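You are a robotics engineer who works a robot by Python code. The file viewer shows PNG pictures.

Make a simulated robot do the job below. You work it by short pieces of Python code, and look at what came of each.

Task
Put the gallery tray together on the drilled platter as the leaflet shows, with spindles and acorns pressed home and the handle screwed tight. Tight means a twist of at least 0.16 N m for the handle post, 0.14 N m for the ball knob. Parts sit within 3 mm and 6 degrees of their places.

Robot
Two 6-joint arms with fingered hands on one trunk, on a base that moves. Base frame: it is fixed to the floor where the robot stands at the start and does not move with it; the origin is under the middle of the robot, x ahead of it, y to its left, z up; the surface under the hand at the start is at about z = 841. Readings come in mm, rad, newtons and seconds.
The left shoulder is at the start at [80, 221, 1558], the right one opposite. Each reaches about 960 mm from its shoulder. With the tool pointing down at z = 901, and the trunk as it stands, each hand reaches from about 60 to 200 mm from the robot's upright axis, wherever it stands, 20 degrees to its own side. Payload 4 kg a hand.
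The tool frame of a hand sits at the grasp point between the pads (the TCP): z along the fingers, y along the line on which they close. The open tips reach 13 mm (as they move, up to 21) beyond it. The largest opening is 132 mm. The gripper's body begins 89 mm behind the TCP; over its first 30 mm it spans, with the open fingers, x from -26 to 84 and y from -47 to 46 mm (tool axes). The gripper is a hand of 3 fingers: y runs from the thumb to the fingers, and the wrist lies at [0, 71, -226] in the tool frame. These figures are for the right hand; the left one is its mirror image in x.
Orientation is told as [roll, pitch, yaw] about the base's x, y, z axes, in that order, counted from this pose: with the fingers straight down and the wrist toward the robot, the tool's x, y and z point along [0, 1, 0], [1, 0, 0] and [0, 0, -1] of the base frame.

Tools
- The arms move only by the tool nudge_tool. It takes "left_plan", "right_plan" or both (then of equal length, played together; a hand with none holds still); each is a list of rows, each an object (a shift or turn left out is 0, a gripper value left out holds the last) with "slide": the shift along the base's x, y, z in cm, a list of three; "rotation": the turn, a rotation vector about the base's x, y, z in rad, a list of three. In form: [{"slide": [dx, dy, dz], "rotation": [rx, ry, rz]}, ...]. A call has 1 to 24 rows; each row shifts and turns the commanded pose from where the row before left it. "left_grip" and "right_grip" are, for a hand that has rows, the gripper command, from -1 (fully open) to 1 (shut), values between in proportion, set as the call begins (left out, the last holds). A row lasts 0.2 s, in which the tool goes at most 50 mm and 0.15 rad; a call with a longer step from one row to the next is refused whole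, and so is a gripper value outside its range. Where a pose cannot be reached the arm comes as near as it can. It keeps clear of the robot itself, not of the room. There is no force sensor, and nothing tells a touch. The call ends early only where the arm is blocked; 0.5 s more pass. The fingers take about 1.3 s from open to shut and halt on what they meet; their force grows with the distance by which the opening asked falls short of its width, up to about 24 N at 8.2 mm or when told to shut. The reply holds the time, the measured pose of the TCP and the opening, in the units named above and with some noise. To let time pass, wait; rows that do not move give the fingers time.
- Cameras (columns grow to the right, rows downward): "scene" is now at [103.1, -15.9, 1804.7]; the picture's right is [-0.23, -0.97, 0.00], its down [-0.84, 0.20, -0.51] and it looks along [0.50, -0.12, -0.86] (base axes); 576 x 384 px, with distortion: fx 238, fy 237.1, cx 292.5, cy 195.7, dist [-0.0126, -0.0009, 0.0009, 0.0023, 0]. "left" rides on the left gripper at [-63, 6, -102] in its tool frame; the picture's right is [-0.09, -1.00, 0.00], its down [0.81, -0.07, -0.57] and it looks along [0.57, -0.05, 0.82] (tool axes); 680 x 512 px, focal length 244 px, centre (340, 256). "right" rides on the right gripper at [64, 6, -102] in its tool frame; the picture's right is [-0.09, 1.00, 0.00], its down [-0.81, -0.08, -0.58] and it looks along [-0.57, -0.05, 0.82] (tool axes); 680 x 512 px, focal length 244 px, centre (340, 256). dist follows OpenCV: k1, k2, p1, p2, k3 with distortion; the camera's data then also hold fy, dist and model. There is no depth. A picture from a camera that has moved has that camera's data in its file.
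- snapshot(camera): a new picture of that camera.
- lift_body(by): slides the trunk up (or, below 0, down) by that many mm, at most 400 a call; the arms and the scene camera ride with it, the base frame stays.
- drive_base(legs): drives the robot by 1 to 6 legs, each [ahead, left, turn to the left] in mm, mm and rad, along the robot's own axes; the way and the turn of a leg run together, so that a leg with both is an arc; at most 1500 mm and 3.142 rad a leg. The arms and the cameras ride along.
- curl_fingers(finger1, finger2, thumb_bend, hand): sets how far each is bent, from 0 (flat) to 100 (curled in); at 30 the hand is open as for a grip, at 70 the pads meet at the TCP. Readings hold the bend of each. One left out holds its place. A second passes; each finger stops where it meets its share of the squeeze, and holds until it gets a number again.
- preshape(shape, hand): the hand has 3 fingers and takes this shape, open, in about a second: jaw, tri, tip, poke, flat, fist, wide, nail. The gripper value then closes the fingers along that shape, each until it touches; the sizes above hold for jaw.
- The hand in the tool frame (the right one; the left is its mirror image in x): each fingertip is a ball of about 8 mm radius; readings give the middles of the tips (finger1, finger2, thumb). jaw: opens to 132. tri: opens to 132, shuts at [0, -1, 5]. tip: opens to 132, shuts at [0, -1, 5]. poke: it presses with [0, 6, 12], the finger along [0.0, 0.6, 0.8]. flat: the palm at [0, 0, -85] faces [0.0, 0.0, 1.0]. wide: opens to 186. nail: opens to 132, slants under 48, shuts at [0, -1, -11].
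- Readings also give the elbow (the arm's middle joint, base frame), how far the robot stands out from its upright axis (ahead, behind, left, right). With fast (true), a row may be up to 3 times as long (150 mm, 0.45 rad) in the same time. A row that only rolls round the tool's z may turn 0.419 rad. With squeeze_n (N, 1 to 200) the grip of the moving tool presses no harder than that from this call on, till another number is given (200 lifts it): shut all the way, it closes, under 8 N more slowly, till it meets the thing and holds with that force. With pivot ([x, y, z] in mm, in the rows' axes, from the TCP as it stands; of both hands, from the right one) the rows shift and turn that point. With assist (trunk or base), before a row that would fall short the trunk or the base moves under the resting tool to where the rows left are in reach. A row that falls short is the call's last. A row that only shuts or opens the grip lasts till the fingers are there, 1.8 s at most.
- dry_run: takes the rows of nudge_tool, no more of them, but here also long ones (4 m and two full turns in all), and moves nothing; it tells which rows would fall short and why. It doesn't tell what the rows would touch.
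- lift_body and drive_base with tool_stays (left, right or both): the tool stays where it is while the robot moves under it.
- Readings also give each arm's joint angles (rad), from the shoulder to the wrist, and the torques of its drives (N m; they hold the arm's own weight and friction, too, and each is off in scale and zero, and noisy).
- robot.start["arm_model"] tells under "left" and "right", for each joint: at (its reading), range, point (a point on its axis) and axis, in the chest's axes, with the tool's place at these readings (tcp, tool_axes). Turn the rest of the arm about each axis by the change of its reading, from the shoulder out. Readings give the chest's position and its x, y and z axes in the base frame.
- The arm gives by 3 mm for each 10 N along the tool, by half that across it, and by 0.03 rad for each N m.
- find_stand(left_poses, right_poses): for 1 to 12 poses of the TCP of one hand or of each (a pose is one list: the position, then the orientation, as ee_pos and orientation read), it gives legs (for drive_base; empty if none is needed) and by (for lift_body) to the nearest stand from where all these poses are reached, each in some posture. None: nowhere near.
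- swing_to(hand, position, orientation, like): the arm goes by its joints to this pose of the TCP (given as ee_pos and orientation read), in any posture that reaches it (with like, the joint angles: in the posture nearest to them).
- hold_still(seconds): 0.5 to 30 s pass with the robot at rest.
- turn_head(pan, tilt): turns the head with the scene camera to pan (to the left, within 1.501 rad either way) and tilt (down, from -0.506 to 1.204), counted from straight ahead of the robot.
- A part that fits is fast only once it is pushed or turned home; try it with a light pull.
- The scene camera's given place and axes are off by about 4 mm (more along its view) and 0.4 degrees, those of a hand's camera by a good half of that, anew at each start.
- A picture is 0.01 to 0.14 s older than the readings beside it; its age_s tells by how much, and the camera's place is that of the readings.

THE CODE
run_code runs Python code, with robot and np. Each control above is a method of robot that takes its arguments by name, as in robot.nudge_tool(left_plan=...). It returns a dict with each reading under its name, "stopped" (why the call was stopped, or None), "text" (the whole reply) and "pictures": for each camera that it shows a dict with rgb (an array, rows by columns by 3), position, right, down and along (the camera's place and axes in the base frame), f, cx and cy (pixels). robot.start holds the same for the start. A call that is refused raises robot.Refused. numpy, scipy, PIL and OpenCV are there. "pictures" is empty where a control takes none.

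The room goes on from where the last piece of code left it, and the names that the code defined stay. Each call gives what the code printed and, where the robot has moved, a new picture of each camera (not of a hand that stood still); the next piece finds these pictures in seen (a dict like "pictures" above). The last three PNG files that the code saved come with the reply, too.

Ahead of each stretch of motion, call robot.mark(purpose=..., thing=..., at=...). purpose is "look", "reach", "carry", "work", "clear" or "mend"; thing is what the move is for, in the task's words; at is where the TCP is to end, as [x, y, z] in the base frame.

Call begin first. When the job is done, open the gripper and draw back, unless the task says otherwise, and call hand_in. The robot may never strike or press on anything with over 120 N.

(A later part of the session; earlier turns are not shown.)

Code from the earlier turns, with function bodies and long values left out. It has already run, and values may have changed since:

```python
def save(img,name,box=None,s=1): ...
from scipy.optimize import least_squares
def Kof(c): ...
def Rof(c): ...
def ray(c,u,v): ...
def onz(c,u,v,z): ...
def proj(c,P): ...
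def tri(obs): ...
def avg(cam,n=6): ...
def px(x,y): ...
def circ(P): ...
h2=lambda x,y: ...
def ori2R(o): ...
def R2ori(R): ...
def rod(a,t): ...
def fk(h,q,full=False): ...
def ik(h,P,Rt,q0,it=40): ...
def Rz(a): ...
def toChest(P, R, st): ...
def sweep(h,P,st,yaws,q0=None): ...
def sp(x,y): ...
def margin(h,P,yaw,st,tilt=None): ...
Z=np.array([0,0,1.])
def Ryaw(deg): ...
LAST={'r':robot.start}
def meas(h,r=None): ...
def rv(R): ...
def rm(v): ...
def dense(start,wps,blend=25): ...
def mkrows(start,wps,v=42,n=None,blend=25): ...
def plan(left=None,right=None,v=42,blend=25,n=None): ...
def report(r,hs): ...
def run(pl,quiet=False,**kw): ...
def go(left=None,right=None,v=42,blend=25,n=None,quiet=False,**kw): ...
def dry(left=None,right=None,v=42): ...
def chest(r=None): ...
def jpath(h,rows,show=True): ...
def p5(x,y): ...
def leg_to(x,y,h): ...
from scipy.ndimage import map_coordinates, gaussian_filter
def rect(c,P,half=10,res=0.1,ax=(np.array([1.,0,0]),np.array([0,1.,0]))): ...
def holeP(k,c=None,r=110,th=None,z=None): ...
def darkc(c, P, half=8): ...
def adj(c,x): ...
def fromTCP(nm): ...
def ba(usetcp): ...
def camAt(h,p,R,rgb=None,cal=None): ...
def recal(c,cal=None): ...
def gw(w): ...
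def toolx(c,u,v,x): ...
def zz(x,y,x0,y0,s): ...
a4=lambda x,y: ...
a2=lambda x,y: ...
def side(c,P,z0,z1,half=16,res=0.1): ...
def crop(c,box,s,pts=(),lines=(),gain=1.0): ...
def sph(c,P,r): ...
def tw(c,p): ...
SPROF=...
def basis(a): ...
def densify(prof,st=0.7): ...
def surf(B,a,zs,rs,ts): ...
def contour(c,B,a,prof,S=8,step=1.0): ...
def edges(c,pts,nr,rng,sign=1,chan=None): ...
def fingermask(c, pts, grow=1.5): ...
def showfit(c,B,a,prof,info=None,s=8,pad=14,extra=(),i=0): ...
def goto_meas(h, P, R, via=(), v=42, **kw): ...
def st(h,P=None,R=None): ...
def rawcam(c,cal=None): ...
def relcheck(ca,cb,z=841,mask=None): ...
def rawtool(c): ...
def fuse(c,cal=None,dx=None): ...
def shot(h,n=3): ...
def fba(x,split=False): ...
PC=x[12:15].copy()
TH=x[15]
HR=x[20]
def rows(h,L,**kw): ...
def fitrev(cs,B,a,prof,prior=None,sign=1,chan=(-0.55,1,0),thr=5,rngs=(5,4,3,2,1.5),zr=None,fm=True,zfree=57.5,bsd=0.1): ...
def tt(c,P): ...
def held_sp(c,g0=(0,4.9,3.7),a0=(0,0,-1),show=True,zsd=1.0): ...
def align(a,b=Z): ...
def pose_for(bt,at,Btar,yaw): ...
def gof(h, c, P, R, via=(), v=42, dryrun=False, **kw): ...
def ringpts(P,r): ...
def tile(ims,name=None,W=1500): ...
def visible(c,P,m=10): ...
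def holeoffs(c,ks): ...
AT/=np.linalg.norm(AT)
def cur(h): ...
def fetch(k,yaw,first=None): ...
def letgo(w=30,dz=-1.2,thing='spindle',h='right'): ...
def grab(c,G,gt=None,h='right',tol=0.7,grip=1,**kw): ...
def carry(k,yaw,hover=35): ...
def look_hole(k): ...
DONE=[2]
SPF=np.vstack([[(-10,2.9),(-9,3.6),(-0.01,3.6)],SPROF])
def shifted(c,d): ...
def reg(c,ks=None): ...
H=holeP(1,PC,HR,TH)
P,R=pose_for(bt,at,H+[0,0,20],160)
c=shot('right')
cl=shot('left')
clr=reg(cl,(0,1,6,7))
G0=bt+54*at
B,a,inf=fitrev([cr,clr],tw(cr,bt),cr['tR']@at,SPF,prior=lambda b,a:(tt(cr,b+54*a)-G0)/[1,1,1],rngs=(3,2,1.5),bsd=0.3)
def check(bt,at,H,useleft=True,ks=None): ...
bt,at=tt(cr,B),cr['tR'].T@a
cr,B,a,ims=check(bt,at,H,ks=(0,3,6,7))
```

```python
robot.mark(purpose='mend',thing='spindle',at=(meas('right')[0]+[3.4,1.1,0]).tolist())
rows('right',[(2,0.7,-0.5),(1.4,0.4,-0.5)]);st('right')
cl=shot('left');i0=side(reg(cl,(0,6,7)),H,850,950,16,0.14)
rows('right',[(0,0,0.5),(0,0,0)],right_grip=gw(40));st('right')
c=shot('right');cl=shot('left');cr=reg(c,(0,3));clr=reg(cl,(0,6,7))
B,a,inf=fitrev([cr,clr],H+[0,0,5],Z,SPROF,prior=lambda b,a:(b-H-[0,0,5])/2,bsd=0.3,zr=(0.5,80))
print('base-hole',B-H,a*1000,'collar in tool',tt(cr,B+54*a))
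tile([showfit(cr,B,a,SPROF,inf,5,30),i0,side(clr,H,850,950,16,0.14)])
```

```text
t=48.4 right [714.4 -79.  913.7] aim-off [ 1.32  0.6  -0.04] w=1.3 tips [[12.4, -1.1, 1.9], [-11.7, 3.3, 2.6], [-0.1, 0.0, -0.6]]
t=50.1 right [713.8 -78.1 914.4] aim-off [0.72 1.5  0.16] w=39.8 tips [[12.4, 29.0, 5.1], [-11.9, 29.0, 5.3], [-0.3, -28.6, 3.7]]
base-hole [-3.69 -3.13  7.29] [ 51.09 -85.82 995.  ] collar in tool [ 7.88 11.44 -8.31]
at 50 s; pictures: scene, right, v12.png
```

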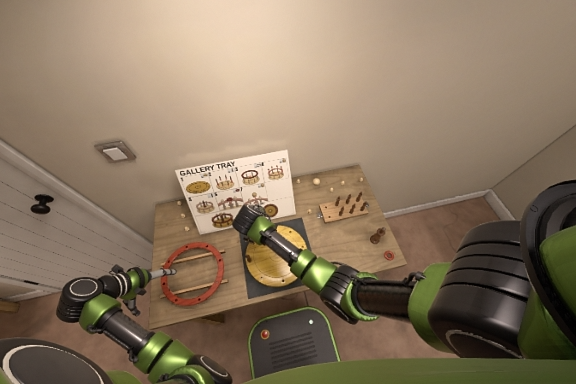

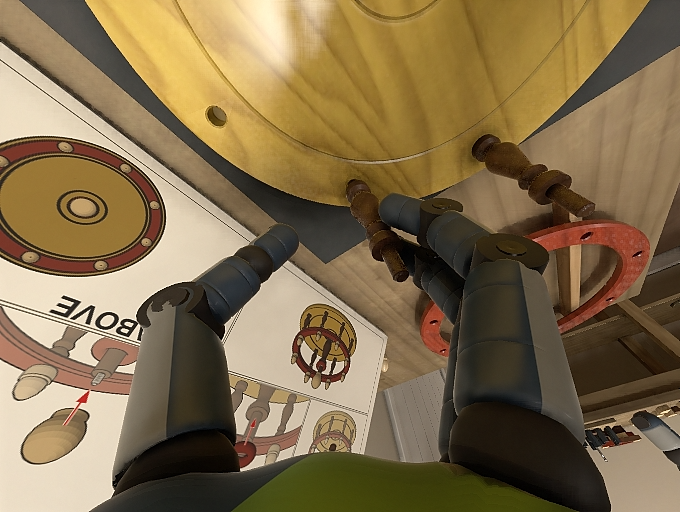

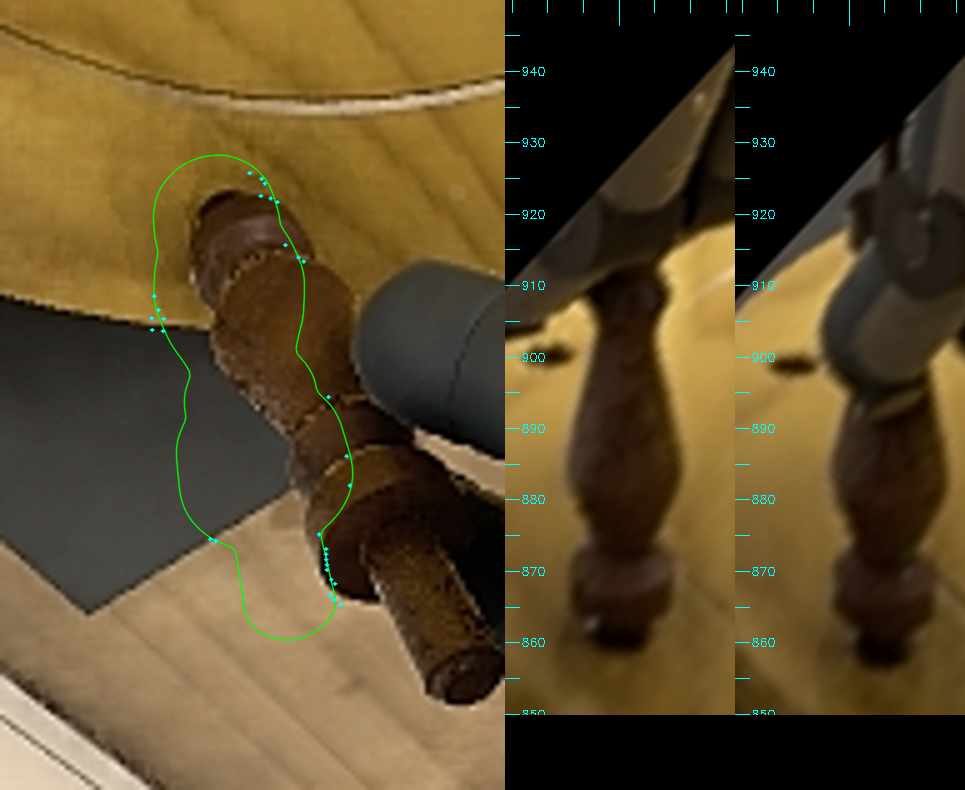

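```python
def holefind(c,H,rad=9):
    im=rect(c,H,rad+5,0.25).astype(float)[...,0];n=im.shape[0];g=(np.arange(n)-n//2)*0.25
    r=gaussian_filter(im,8)-gaussian_filter(im,22);X,Y=np.meshgrid(g,g);r[np.hypot(X,Y)>rad]=1e9
    i,j=np.unravel_index(r.argmin(),r.shape);uv,d=darkc(c,H+[g[j],g[i],0]);return onz(c,*uv,H[2])-H,d
print('R',0,holefind(c,holeP(0,PC,HR,TH)))
for k in (0,6,7): print('L',k,holefind(cl,holeP(k,PC,HR,TH)))
H2=holeP(2,PC,HR,TH)
for d0 in ([-4,2,0],):
    B2,a2_,i2=fitrev([c],H2+d0,Z,SPROF,prior=lambda b,a:np.r_[(b[2]-PC[2])/0.3,a[:2]/0.03],rngs=(8,6,4,3,2,1.5));print('spindle 1',B2-H2,a2_*1000,i2['n'],i2['rms'])
B,a,inf=fitrev([c],H+[-5,2,5],np.array([-0.02,0,1]),SPROF,prior=lambda b,a:np.r_[(b[2]-PC[2]-5)/1,a[:2]/0.1],rngs=(8,6,4,3,2,1.5));print('spindle 2',B-H,a*1000,inf['n'],inf['rms'])
tile([showfit(c,B,a,SPROF,inf,5,10),showfit(c,B2,a2_,SPROF,i2,5,10),crop(cl,(500,240,680,400),5,lines=[proj(cl,ringpts(holeP(k,PC,HR,TH),4.5)) for k in range(8)])])
```

```text
R 0 (array([-2.86,  4.1 ,  0.  ]), np.float64(9.448041875185787))
L 0 (array([-3.53,  2.61,  0.  ]), np.float64(10.331746003361465))
L 6 (array([1.78, 0.66, 0.  ]), np.float64(8.397660595000875))
L 7 (array([ 2.3, -7.8,  0. ]), np.float64(10.033242558317458))
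spindle 1 [-5.34  0.79  0.14] [   2.05   -0.82 1000.  ] 286 0.30714177816025406
spindle 2 [-5.39  3.34  6.48] [-60.82  47.56 997.01] 187 0.3367094051950555
at 50 s; pictures: v13.png
```

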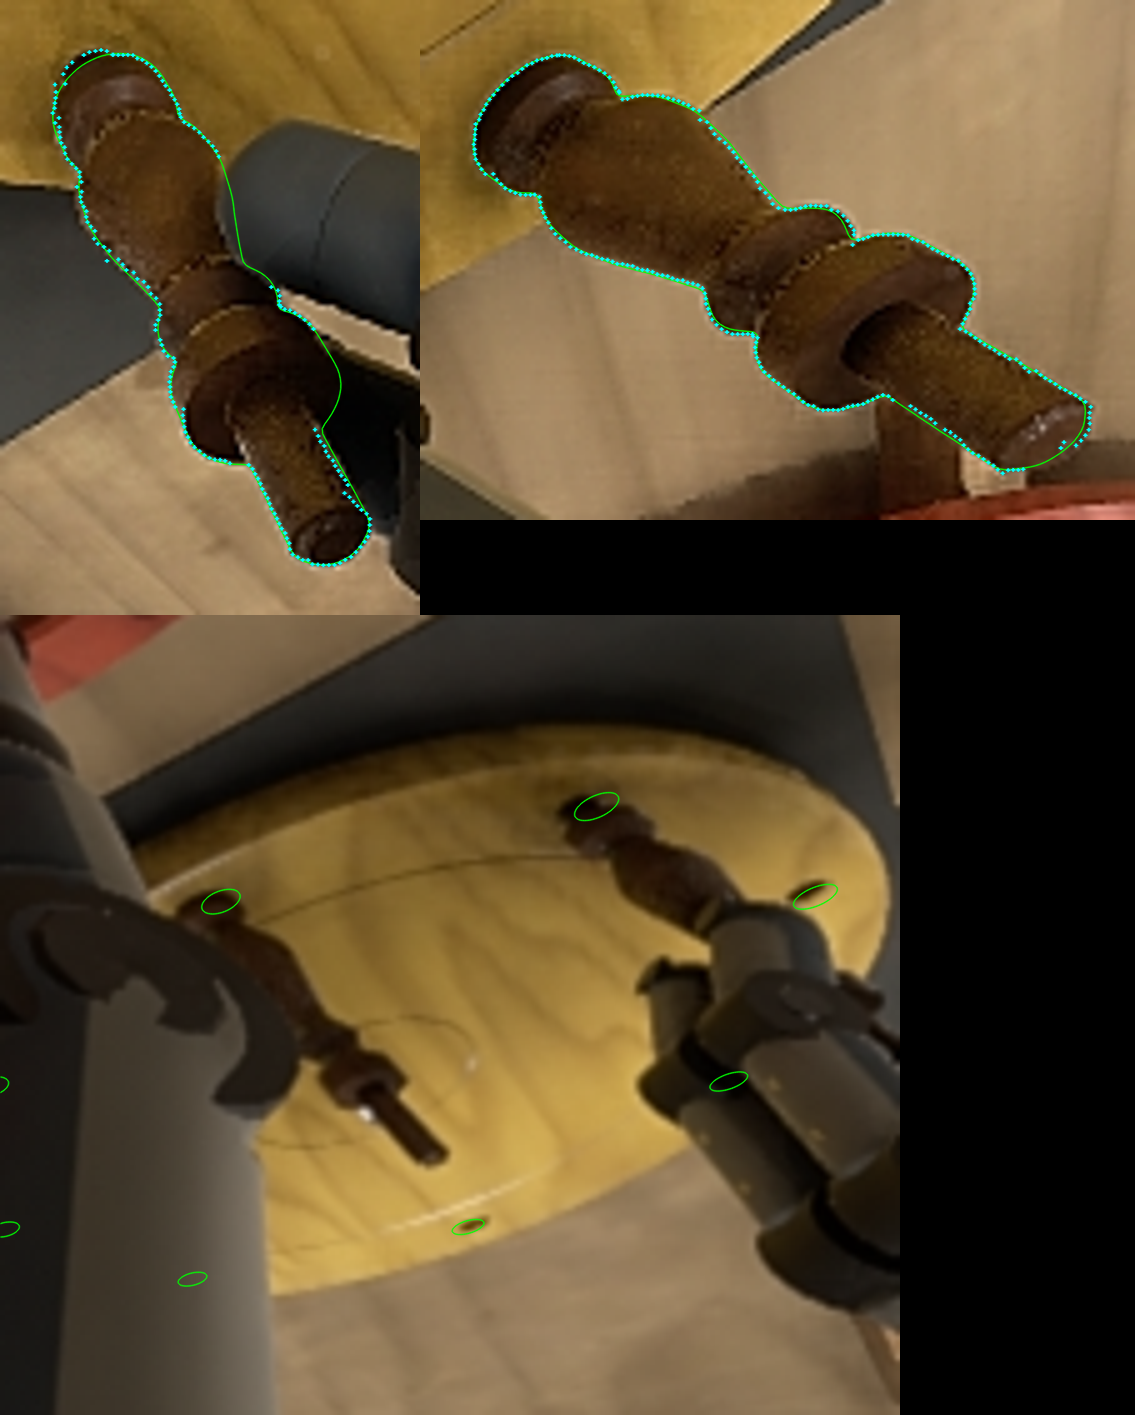

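```python
def fitplat(pts):
    global PC,TH
    f=lambda x:np.concatenate([(holeP(k,np.r_[x[:2],PC[2]],HR,x[2])-p)[:2] for k,p in pts.items()]+[[(x[2]-TH)*10]])
    s=least_squares(f,np.r_[PC[:2],TH]);print('platter moved',s.x[:2]-PC[:2],'turned',round(np.degrees(s.x[2]-TH),2),'res',s.fun[:-1].round(1));PC=np.r_[s.x[:2],PC[2]];TH=s.x[2]
fitplat({0:holeP(0,PC,HR,TH)+[-2.86,4.1,0],2:B2,1:B-a*6.5})
H=holeP(1,PC,HR,TH)
GT=np.array([-0.2,4.2,5.2])
G=B+54*a
R=Ryaw(160);R=align(R@AT,a)@R;P=G-R@GT
robot.mark(purpose='mend',thing='spindle',at=P.tolist())
gof('right',c,P,R,v=15,dryrun=True);st('right',P,R)
c=shot('right')
B,a,inf=fitrev([c],B,a,SPROF,prior=lambda b,aa:np.r_[(b[2]-PC[2]-6.2)/0.5,(aa-a)[:2]/0.03])
G=B+54*a;print('base-hole',B-H,a*1000,'collar in tool',tt(c,G),(c['tR'].T@a)*1000)
tile([showfit(c,B,a,SPROF,inf,5,35)])
```

```text
platter moved [-2.43  1.34] turned 1.55 res [-0.2  0.1  0.  -0.   0.1 -0.1]
t=51.8 right [697.1 -70.5 926.5] aim-off [ 0.78  1.91 -0.61] w=38.7 miss [-1.09  1.11 -0.17] rot [-1.  -2.1  5.3] tips [[12.9, 28.8, 5.1], [-11.9, 29.0, 5.3], [-0.3, -28.6, 3.7]]
base-hole [-0.73  1.34  5.89] [-55.01  34.71 997.88] collar in tool [0.83 2.69 4.68] [   9.33   62.5  -998.  ]
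at 52 s; pictures: scene, right, v14.png
```

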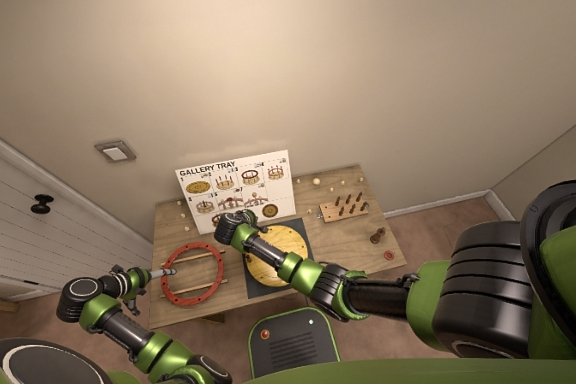

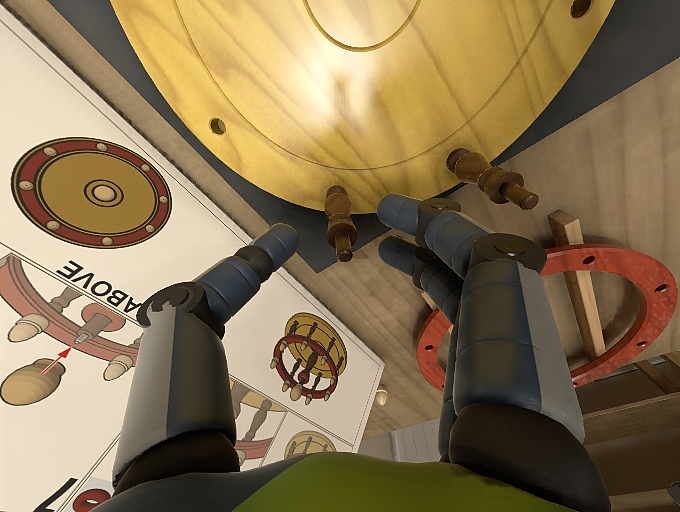

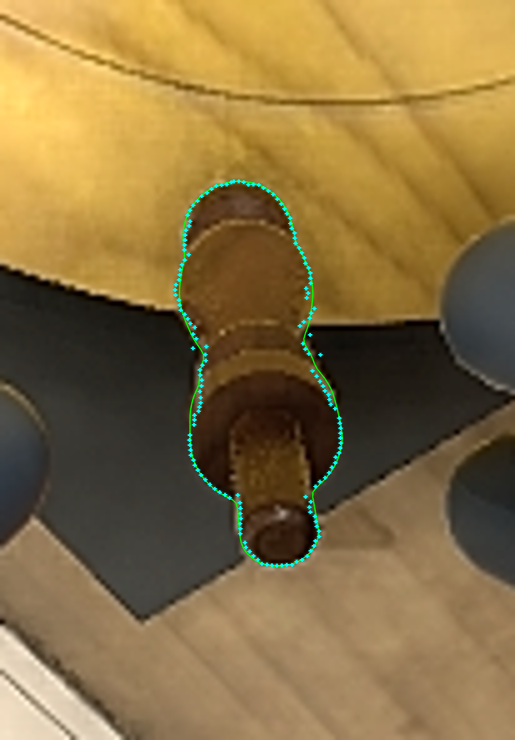

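```python
grab(c,G,squeeze_n=15)
c=shot('right');B,a,inf=held_sp(c,GT,AT,zsd=0.8);print(B-H,holeoffs(c,(0,3)))
tile([showfit(c,B,a,SPROF,inf,6,25)])
```

```text
t=54.9 right [698.3 -73.6 925.6] aim-off [ 0.9   0.28 -2.05] w=2.7 tips [[11.9, 7.8, 5.3], [-11.5, 13.7, 4.8], [0.0, -8.7, 3.3]]
collar in tool [-1.7   4.89  3.59] axis(tool,mrad) [16.91 67.05] axis(world) [-61.04  30.31] base [698.43 -72.47 868.66] n 97 rms 0.31
[0.37 0.58 7.51] {0: array([0.95, 0.49])}
at 55 s; pictures: scene, right, v15.png
```

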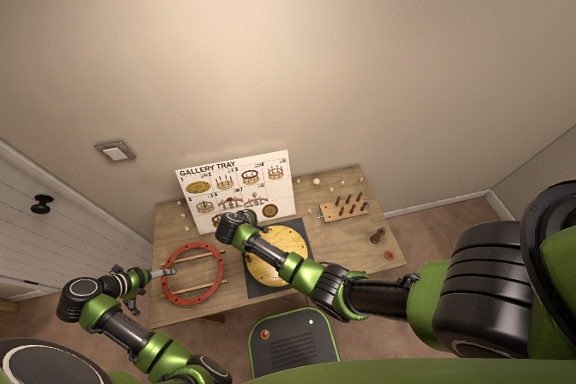

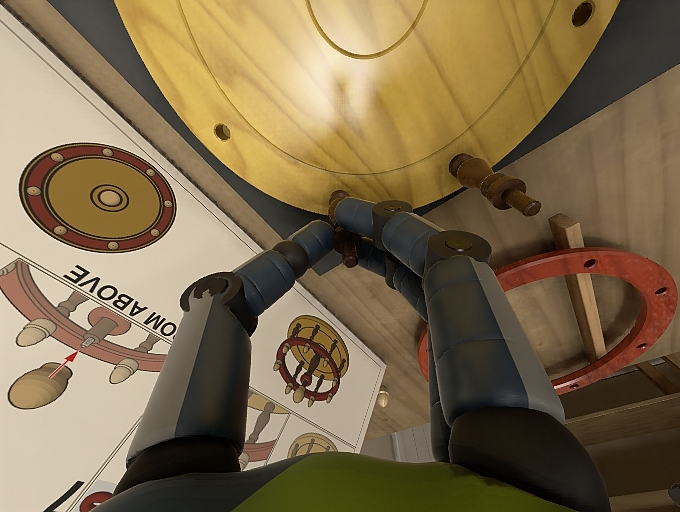

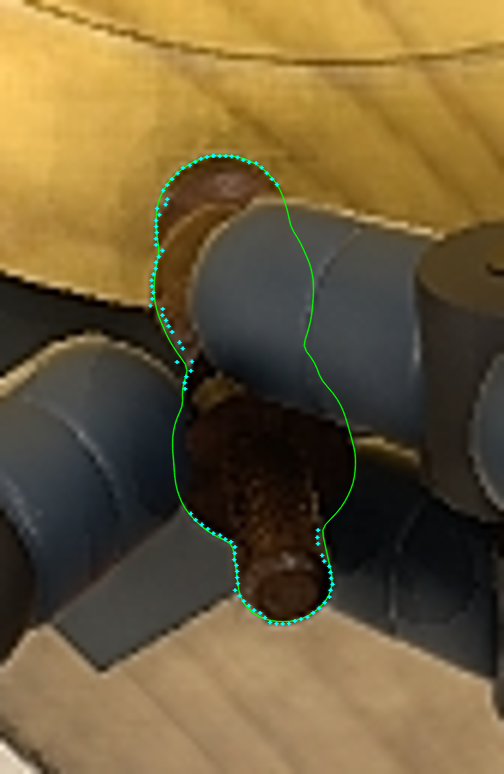

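```python
print(LAST['r']['right_bend'])
def curl(h,f1,f2,tb):
    r=robot.curl_fingers(finger1=f1,finger2=f2,thumb_bend=tb,hand=h);LAST['r']=r;print('bend',r[h+'_bend'],'tips',r[h+'_fingertips'],'w',r[h+'_grip_width'],r['stopped']);return r
robot.mark(purpose='mend',thing='spindle',at=meas('right')[0].tolist())
curl('right',69,69,90)
c=shot('right');B,a,inf=held_sp(c,GT-[0,0,1],AT,zsd=0.8);print(B-H,holeoffs(c,(0,3)))
tile([showfit(c,B,a,SPROF,inf,6,25)])
```

```text
[70.0, 67.0, 70.0]
bend [67.0, 62.0, 77.0] tips [[12.2, 12.1, 6.9], [-12.7, 18.8, 7.2], [0.3, -0.8, -0.5]] w 3.5 None
collar in tool [0.12 6.49 4.57] axis(tool,mrad) [45.73 75.68] axis(world) [-78.02   4.09] base [696.6  -71.25 867.83] n 61 rms 0.41
[-1.47  1.8   6.68] {0: array([0.12, 1.08])}
at 56 s; pictures: scene, v16.png
```

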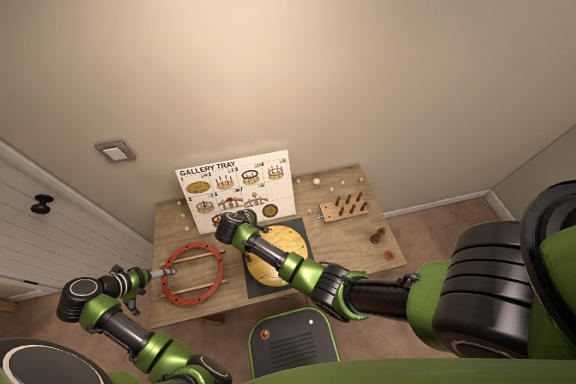

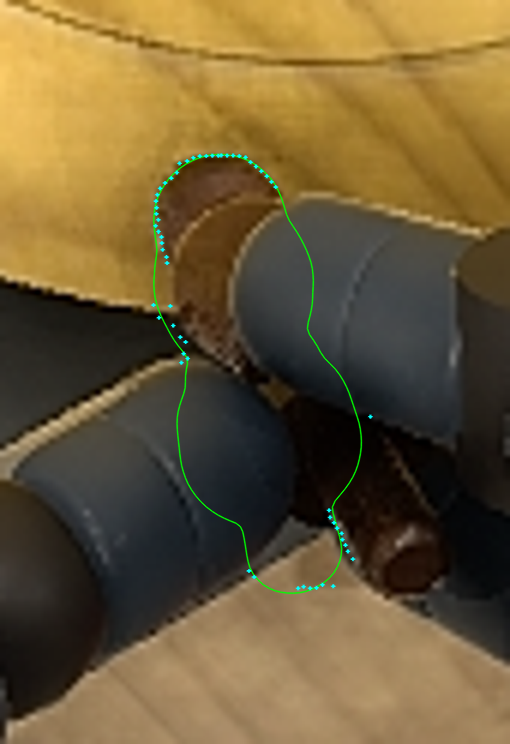

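```python
cl=shot('left');cr=reg(c,(0,));clr=reg(cl,(0,6,7))
B,a,inf=held_sp(cr,np.array([0,12.5,4.5]),[0.03,0.2,-1],zsd=1.5)
print(B-H)
B,a,inf=fitrev([cr,clr],B,a,SPF,prior=lambda b,a:np.r_[(tt(cr,b+54*a)-[-1,12.5,4.5])/[2,2,2]],rngs=(3,2,1.5),bsd=0.3,zr=(-2,80))
print(tt(cr,B+54*a),cr['tR'].T@a*1000,'base-hole',B-H,a*1000,'tip',B-10*a-H)
tile([showfit(cr,B,a,SPF,inf,6,20,[proj(cr,ringpts(H,4.5))]),showfit(clr,B,a,SPF,inf,7,20,[proj(clr,ringpts(H,4.5))],i=1)])
```

```text
collar in tool [-0.48 12.41  4.18] axis(tool,mrad) [ 22.17 184.83] axis(world) [-172.8   63. ] base [696.24 -72.93 868.97] n 88 rms 0.36
[-1.82  0.12  7.81]
[-1.22 12.66  5.26] [  14.47  192.58 -981.17] base-hole [-1.57  0.34  6.79] [-177.5    72.85  981.42] tip [ 0.21 -0.39 -3.02]
at 56 s; pictures: v17.png
```

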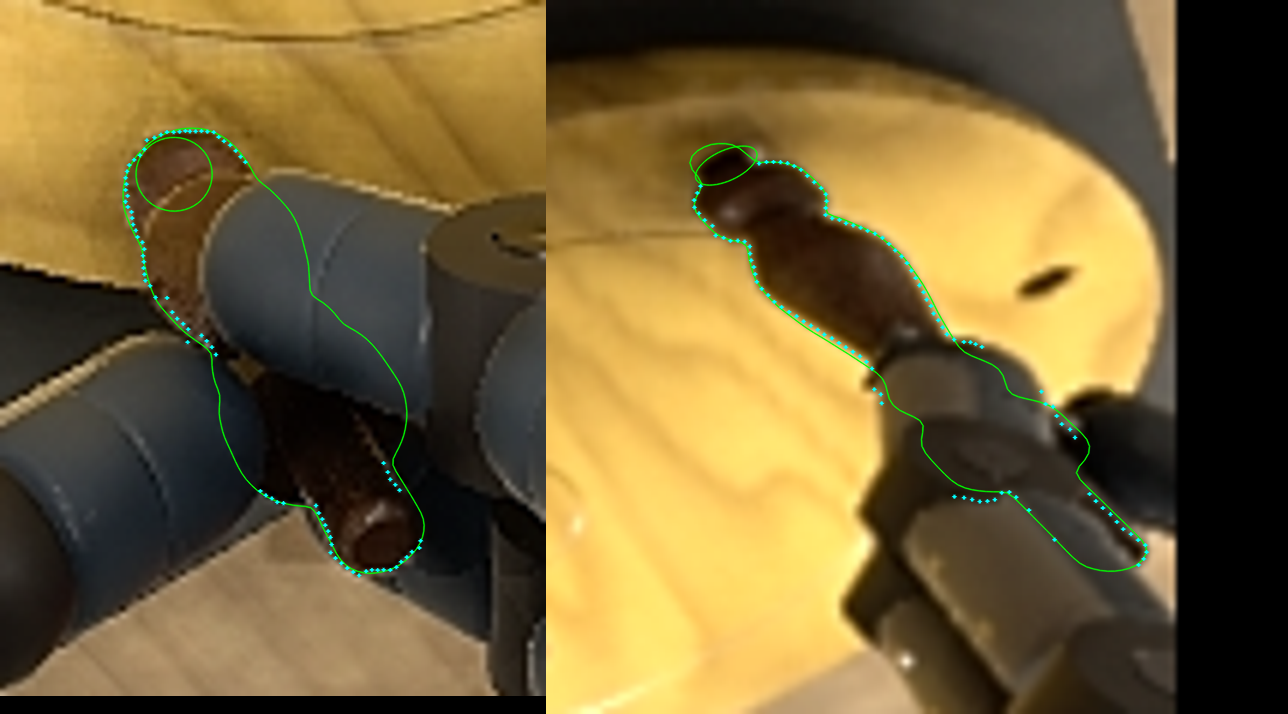

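```python
def pivot(h,c,piv,Rw,shift=(0,0,0),n=4):
    w=rv(Rw);W=[]
    for t in np.linspace(0,1,n+1)[1:]:
        Q=rm(w*t);W.append((piv+Q@(c['tp']-piv)+np.array(shift)*t,Q@c['tR']))
    return gof(h,c,W[-1][0],W[-1][1],via=W[:-1],v=16,dryrun=True)
bt,at=tt(cr,B),cr['tR'].T@a
robot.mark(purpose='mend',thing='spindle',at=(meas('right')[0]+[11,-4,0]).tolist())
pivot('right',cr,B-9*a,align(a),(0,0,-2));st('right')
cr,B,a,ims=check(bt,at,H,ks=(0,3,6,7));tile(ims)
```

```text
t=57.4 right [711.  -79.1 923.7] aim-off [ 1.7  -0.34 -0.58] w=3.4 tips [[12.2, 12.1, 6.9], [-12.7, 18.8, 7.2], [0.3, -0.8, -0.5]]
collar [-1.84 12.55  5.73] axis tool [ -5.78 189.56] world [ 9.89 14.4 ] base-hole [ 0.06 -0.12  5.82] reg [-0.52  0.33] torques [15.51, 3.97]
at 57 s; pictures: scene, right, v18.png
```

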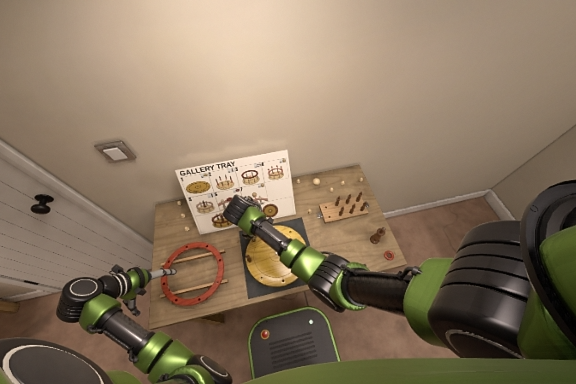

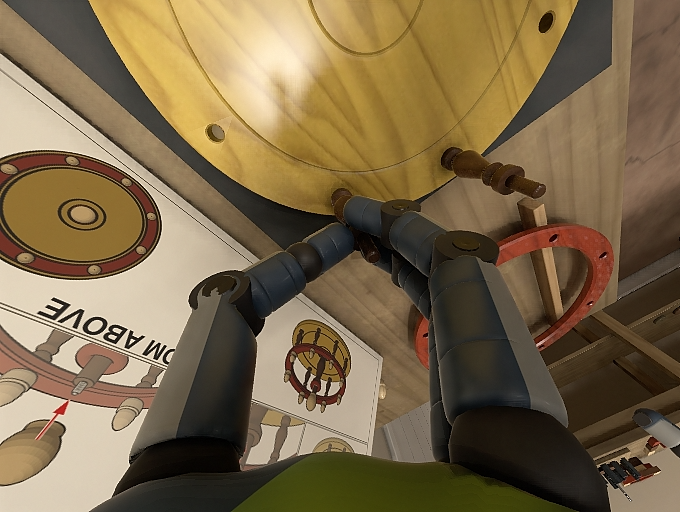

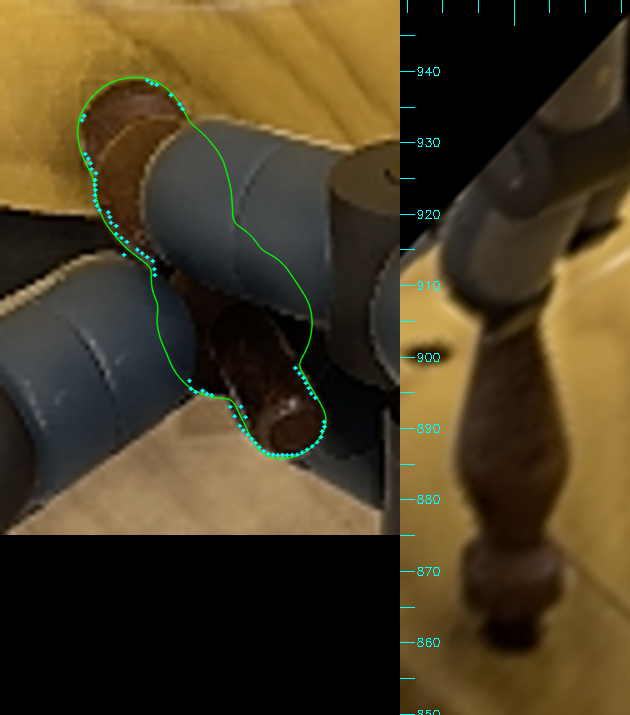

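```python
bt,at=tt(cr,B),cr['tR'].T@a
robot.mark(purpose='work',thing='spindle',at=(meas('right')[0]+[0,0,-6]).tolist())
rows('right',[(-0.5,-0.7,-2),(-0.2,-0.3,-2),(0,0,-1)]);st('right')
cr,B,a,ims=check(bt,at,H,ks=(0,3,6,7));tile(ims)
```

```text
t=58.1 right [710.7 -77.3 922. ] aim-off [2.1  2.46 2.72] w=2.9 tips [[12.2, 12.1, 6.9], [-12.7, 18.8, 7.2], [-0.3, -0.3, -0.9]]
collar [-1.82 13.16  5.02] axis tool [  0.99 213.38] world [-15.19  15.21] base-hole [ 0.03 -0.3   5.06] reg [-0.93 -0.94] torques [12.0, 3.72]
at 58 s; pictures: scene, v19.png
```

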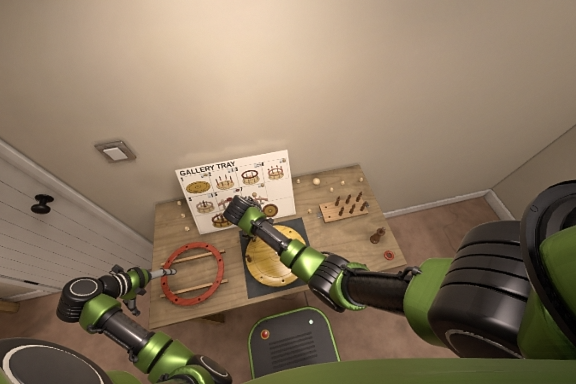

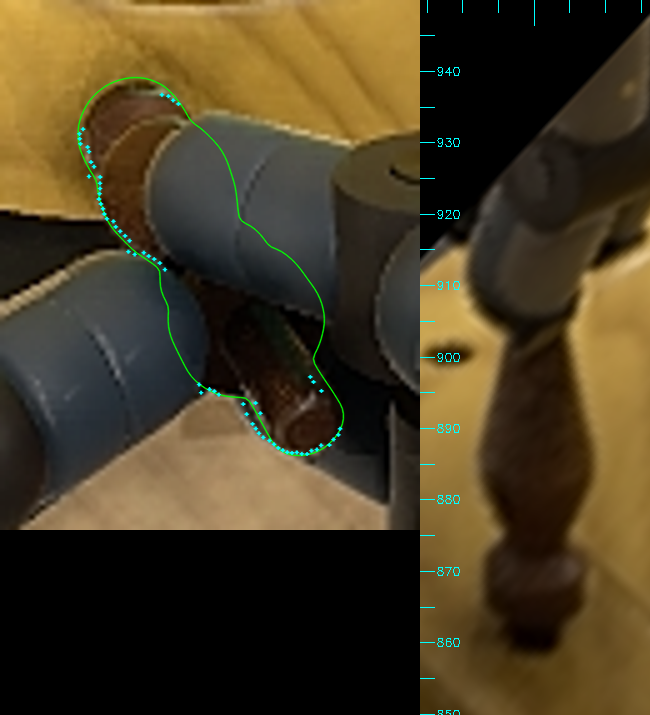

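```python
bt,at=tt(cr,B),cr['tR'].T@a
rows('right',[(0.6,-0.8,-2),(0.4,-0.4,-2),(0,0,-1)]);st('right')
cr,B,a,ims=check(bt,at,H,ks=(0,3,6,7));tile(ims)
```

```text
t=59.0 right [710.7 -79.5 915.3] aim-off [1.1  1.46 1.02] w=1.0 tips [[12.8, 11.3, 6.2], [-12.3, 19.6, 9.0], [-0.2, 2.2, -2.9]]
collar [-0.93 14.16  5.71] axis tool [-12.49 188.31] world [15.08 18.74] base-hole [-1.7  -2.8  -2.93] reg [ 0.2  -0.95] torques [15.18, 4.77]
at 59 s; pictures: scene, right, v20.png
```

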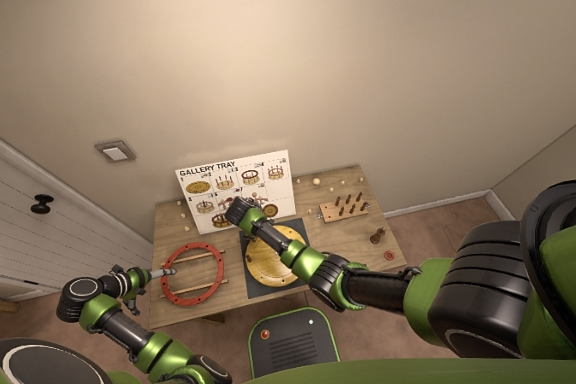

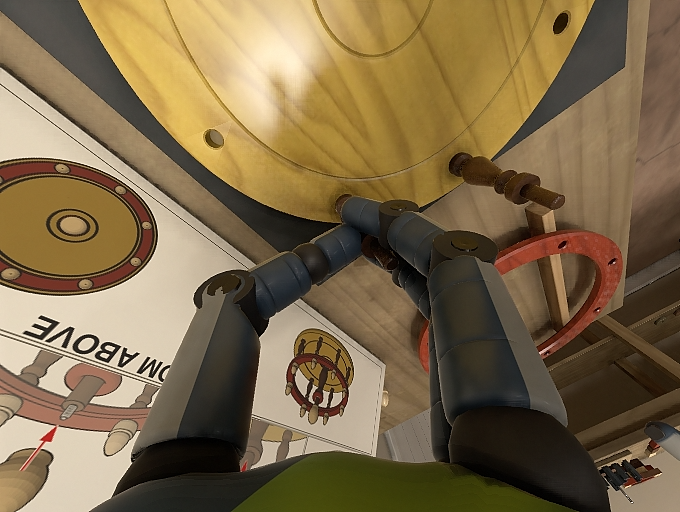

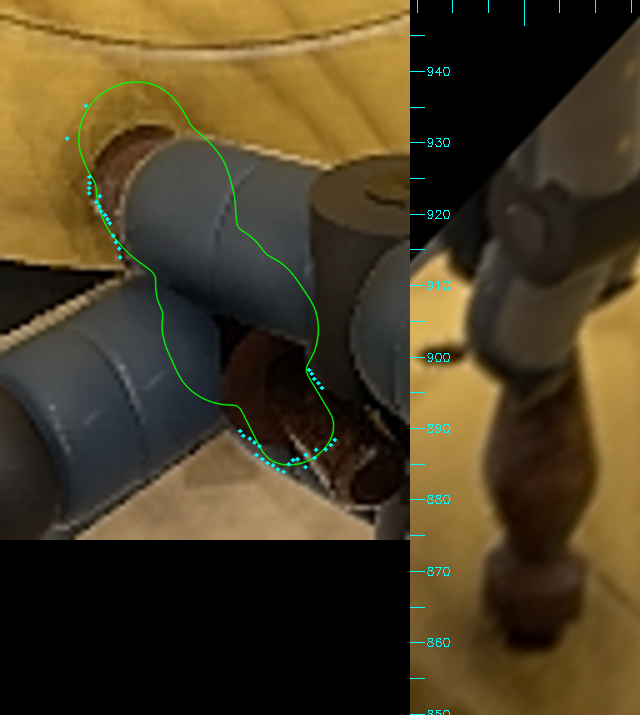

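```python
robot.mark(purpose='mend',thing='spindle',at=(meas('right')[0]+[0,0,15]).tolist())
rows('right',[(0,0,1),(0,0,0)],right_grip=gw(40),squeeze_n=200);st('right')
c=shot('right')
def survey(c,holes=(),spins=(),z=0):
    pts={}
    for k in holes:
        Hk=holeP(k,PC,HR,TH)
        if visible(c,Hk):
            o,d=holefind(c,Hk,5)
            if 8.3<d<10: pts[k]=Hk+o
    for k in spins:
        Hk=holeP(k,PC,HR,TH)
        if visible(c,Hk) and visible(c,Hk+[0,0,73],3):
            b,aa,i=fitrev([c],Hk,Z,SPROF,prior=lambda b,a:np.r_[(b[2]-PC[2])/0.2,a[:2]/0.005],rngs=(6,4,3,2,1.5))
            if i['n']>100 and i['rms']<0.42: pts[k]=b
    print({k:(v-holeP(k,PC,HR,TH))[:2].round(1).tolist() for k,v in pts.items()});return pts
pts=survey(c,(0,3),(2,));fitplat(pts);H=holeP(1,PC,HR,TH)
B,a,inf=fitrev([c],H+[0,0,5],np.array([-0.04,0.02,1]),SPROF,prior=lambda b,a:np.r_[(b-H-a*5)/[0.5,0.5,1.5],a[:2]/0.1],rngs=(8,6,4,3,2,1.5));print('spindle 2',B-H,a*1000,inf['n'],inf['rms'],'collar in tool',tt(c,B+54*a))
cl=shot('left');clr=reg(cl,(0,6,7))
tile([showfit(c,B,a,SPROF,inf,5,25),side(clr,H,850,950,16,0.14)])
```

```text
t=60.1 right [710.6 -80.  914.2] aim-off [ 1.    0.96 -1.08] w=38.1 tips [[13.1, 29.8, 4.4], [-11.9, 30.5, 4.3], [0.1, -22.2, 2.4]]
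{0: [-0.0, 0.8], 3: [1.0, 0.3], 2: [0.3, 0.4]}
platter moved [0.56 0.5 ] turned 0.1 res [ 0.6 -0.1 -0.6  0.1  0.   0. ]
spindle 2 [-0.86  0.2   4.23] [-60.9   8.9 998.1] 180 0.3428070376136414 collar in tool [-2.41 18.9  -2.05]
at 60 s; pictures: scene, right, v21.png
```

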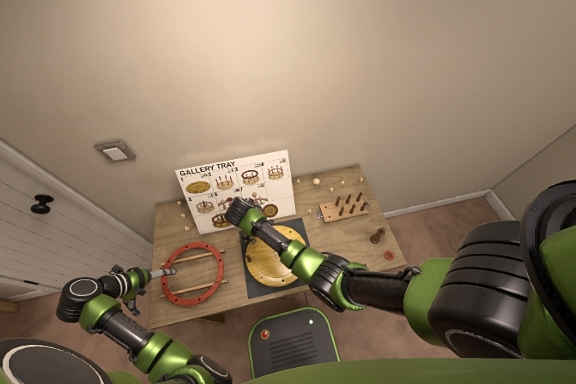

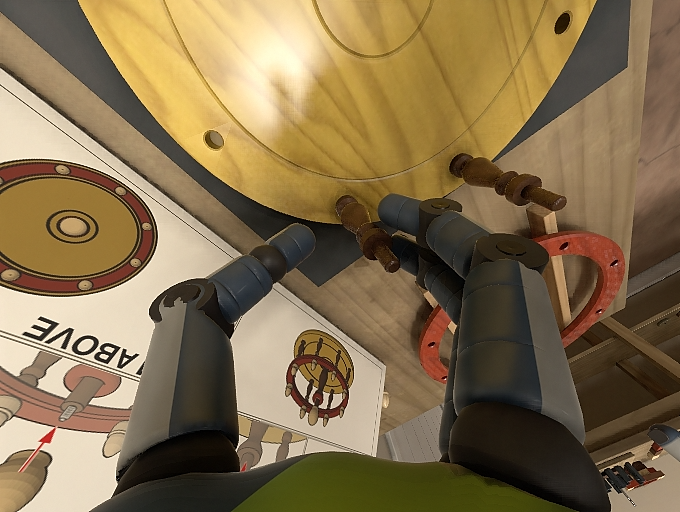

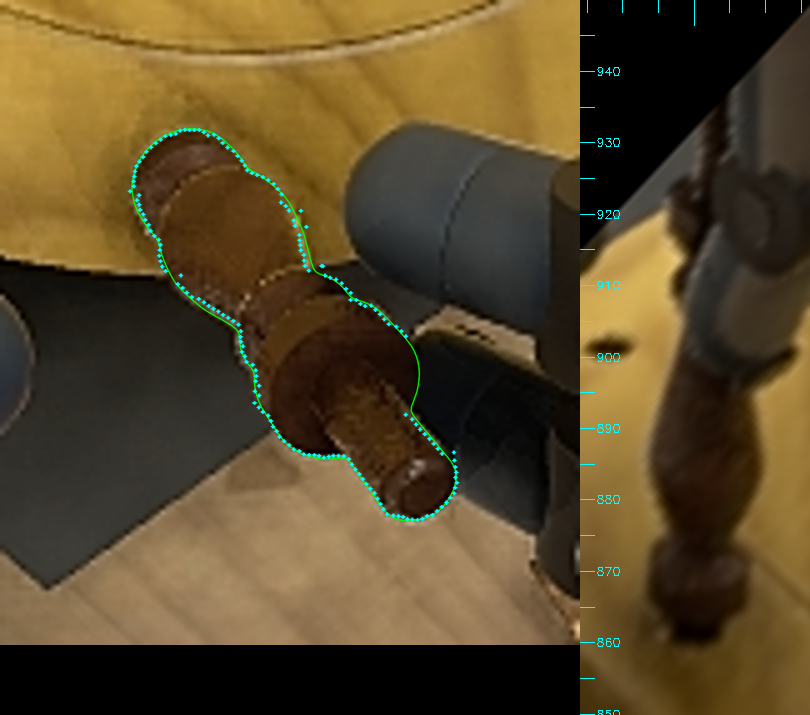

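```python
NT=np.array([0,3.7,14.0]);NA=np.array([0,0.06,-1]);NA/=np.linalg.norm(NA)
P,R=pose_for(NT,NA,B+56.5*a+np.r_[a[:2]*6,0],160)
robot.mark(purpose='work',thing='spindle',at=(P-[0,0,10]).tolist())
gof('right',c,P,R,v=16,dryrun=True);st('right',P,R)
c=shot('right')
B,a,inf=fitrev([c],B,a,SPROF,prior=lambda b,aa:np.r_[(b[2]-PC[2]-4.2)/0.5,(aa-a)[:2]/0.03])
T=B+62.5*a;print('base-hole',B-H,a*1000,'tenon in tool',tt(c,T))
grab(c,B+56.5*a+np.r_[a[:2]*6,0],NT,grip=gw(1),tol=1.0)
c=shot('right');cl=shot('left');clr=reg(cl,(0,6,7))
tile([showfit(c,B,a,SPROF,None,6,25),side(clr,H,850,950,16,0.14)])
```

```text
t=61.3 right [698.  -72.  935.9] aim-off [ 0.93  1.97 -1.21] w=39.4 miss [-0.05  1.23  0.37] rot [ 0.5  4.2 -1.5] tips [[11.8, 27.9, 4.1], [-11.7, 29.7, 6.0], [0.7, -29.2, 4.4]]
base-hole [-0.48  0.64  4.21] [-61.25   3.15 998.12] tenon in tool [0.94 3.52 8.33]
t=64.1 right [698.2 -73.2 935.4] aim-off [ 1.13  0.77 -1.71] w=0.0 tips [[11.2, 7.9, 5.8], [-11.8, 1.9, 5.4], [-0.1, -4.4, 2.9]]
at 64 s; pictures: scene, right, v22.png
```

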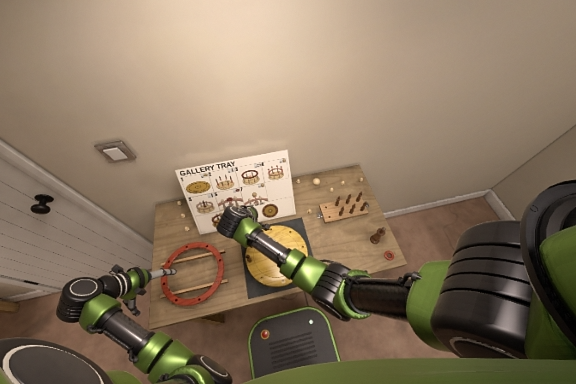

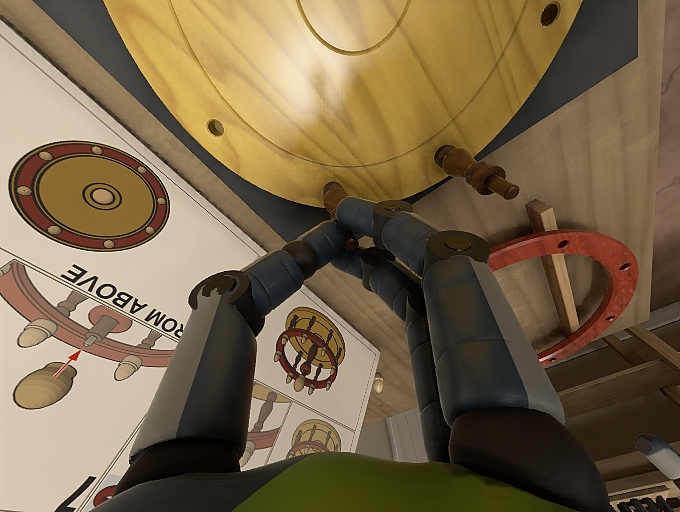

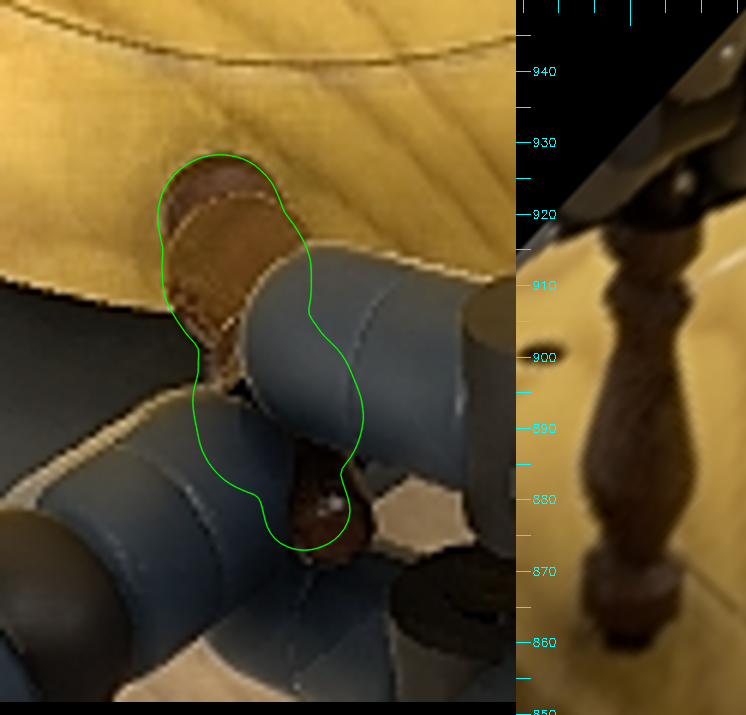

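```python
def spfit(cs,H,z0,a0,zsd=1.5):
    B,a,inf=fitrev(cs,H+np.array(a0)*z0,np.array(a0,float),SPROF,prior=lambda b,a:np.r_[(b-H-a*z0)/[0.5,0.5,zsd],(a-a0)[:2]/0.05],rngs=(4,3,2,1.5),bsd=0.3,zr=(0.5,45))
    print('base-hole',B-H,'tilt',a[:2]*1000,'n',inf['n'],'torques',LAST['r']['right_joint torques'][1:4:2]);return B,a,inf
rows('right',[(0.5,0,-2.5),(1.2,-0.2,-2.5),(1.3,-0.3,-2.5)]);st('right')
c=shot('right');cl=shot('left');cr=reg(c,(0,3));clr=reg(cl,(0,6,7))
B,a,inf=spfit([cr,clr],H,4,np.array([-0.06,0.01,1]))
tile([showfit(cr,B,a,SPROF,inf,6,25),side(clr,H,850,950,16,0.14)])
```

```text
t=65.4 right [702.3 -73.1 930.7] aim-off [2.23 1.37 1.09] w=0.0 tips [[12.4, 3.2, 3.6], [-11.5, 1.2, 4.3], [-0.5, -1.4, 0.3]]
base-hole [-0.97  0.54  5.24] tilt [-108.68   67.84] n 110 torques [15.21, 5.73]
at 65 s; pictures: scene, right, v23.png
```

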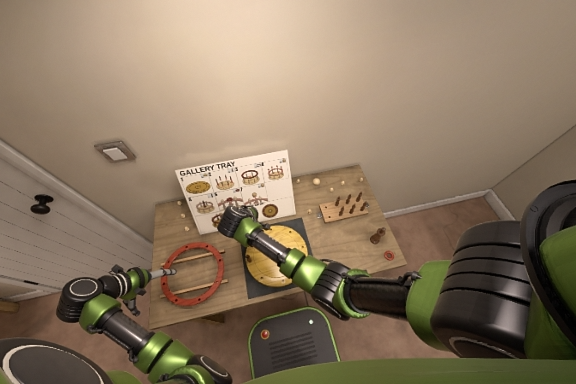

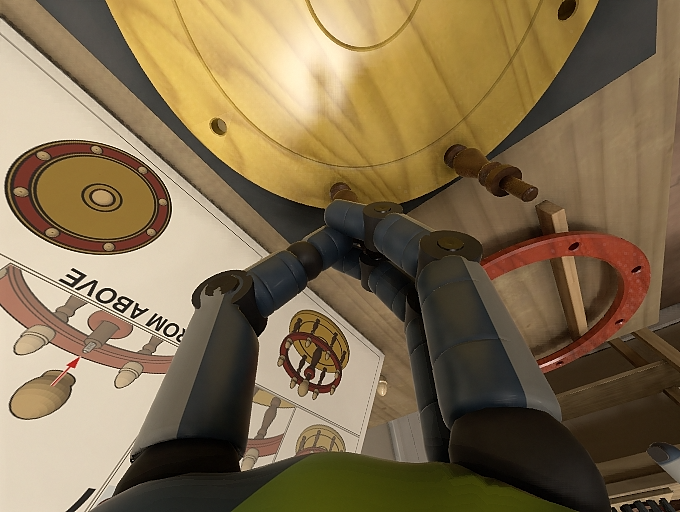

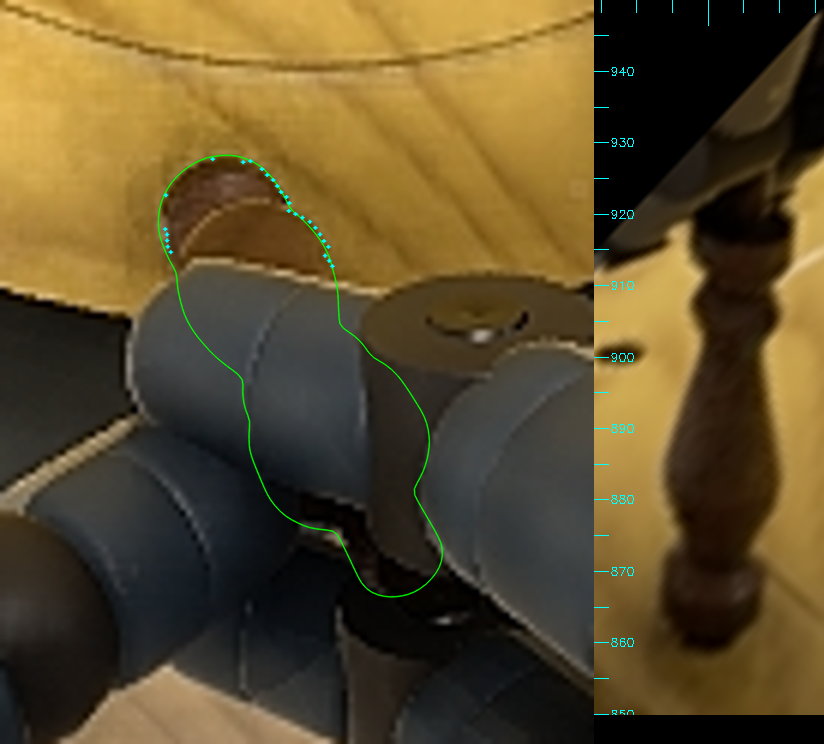

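```python
robot.mark(purpose='mend',thing='spindle',at=(meas('right')[0]+[-45,15,25]).tolist())
rows('right',[(0,0,2),(0,0,3),(0,0,6),(-2,1,8),(-3,1,6)],right_grip=gw(90));st('right')
c=shot('right');pts=survey(c,(0,3),(2,));fitplat(pts);H=holeP(1,PC,HR,TH)
B,a,inf=fitrev([c],H+[0,0,4.5],np.array([-0.09,0.04,1]),SPROF,prior=lambda b,a:np.r_[(b-H-a*4.5)/[0.5,0.5,1],a[:2]/0.1],rngs=(8,6,4,3,2,1.5));print('spindle 2',B-H,a*1000,inf['n'],inf['rms'])
tile([showfit(c,B,a,SPROF,inf,5,25)])
```

```text
t=67.2 right [698.  -72.4 955.4] aim-off [2.93 0.07 0.79] w=90.3 tips [[12.3, 53.4, 4.8], [-11.8, 53.1, 5.2], [-0.3, -53.5, 4.4]]
{3: [2.5, 1.4]}
platter moved [2.55 1.43] turned 0.0 res [-0. -0.]
spindle 2 [-0.61  0.21  4.47] [-131.4    41.97  990.44] 16 0.4366297037772962
at 67 s; pictures: scene, right, v24.png
```

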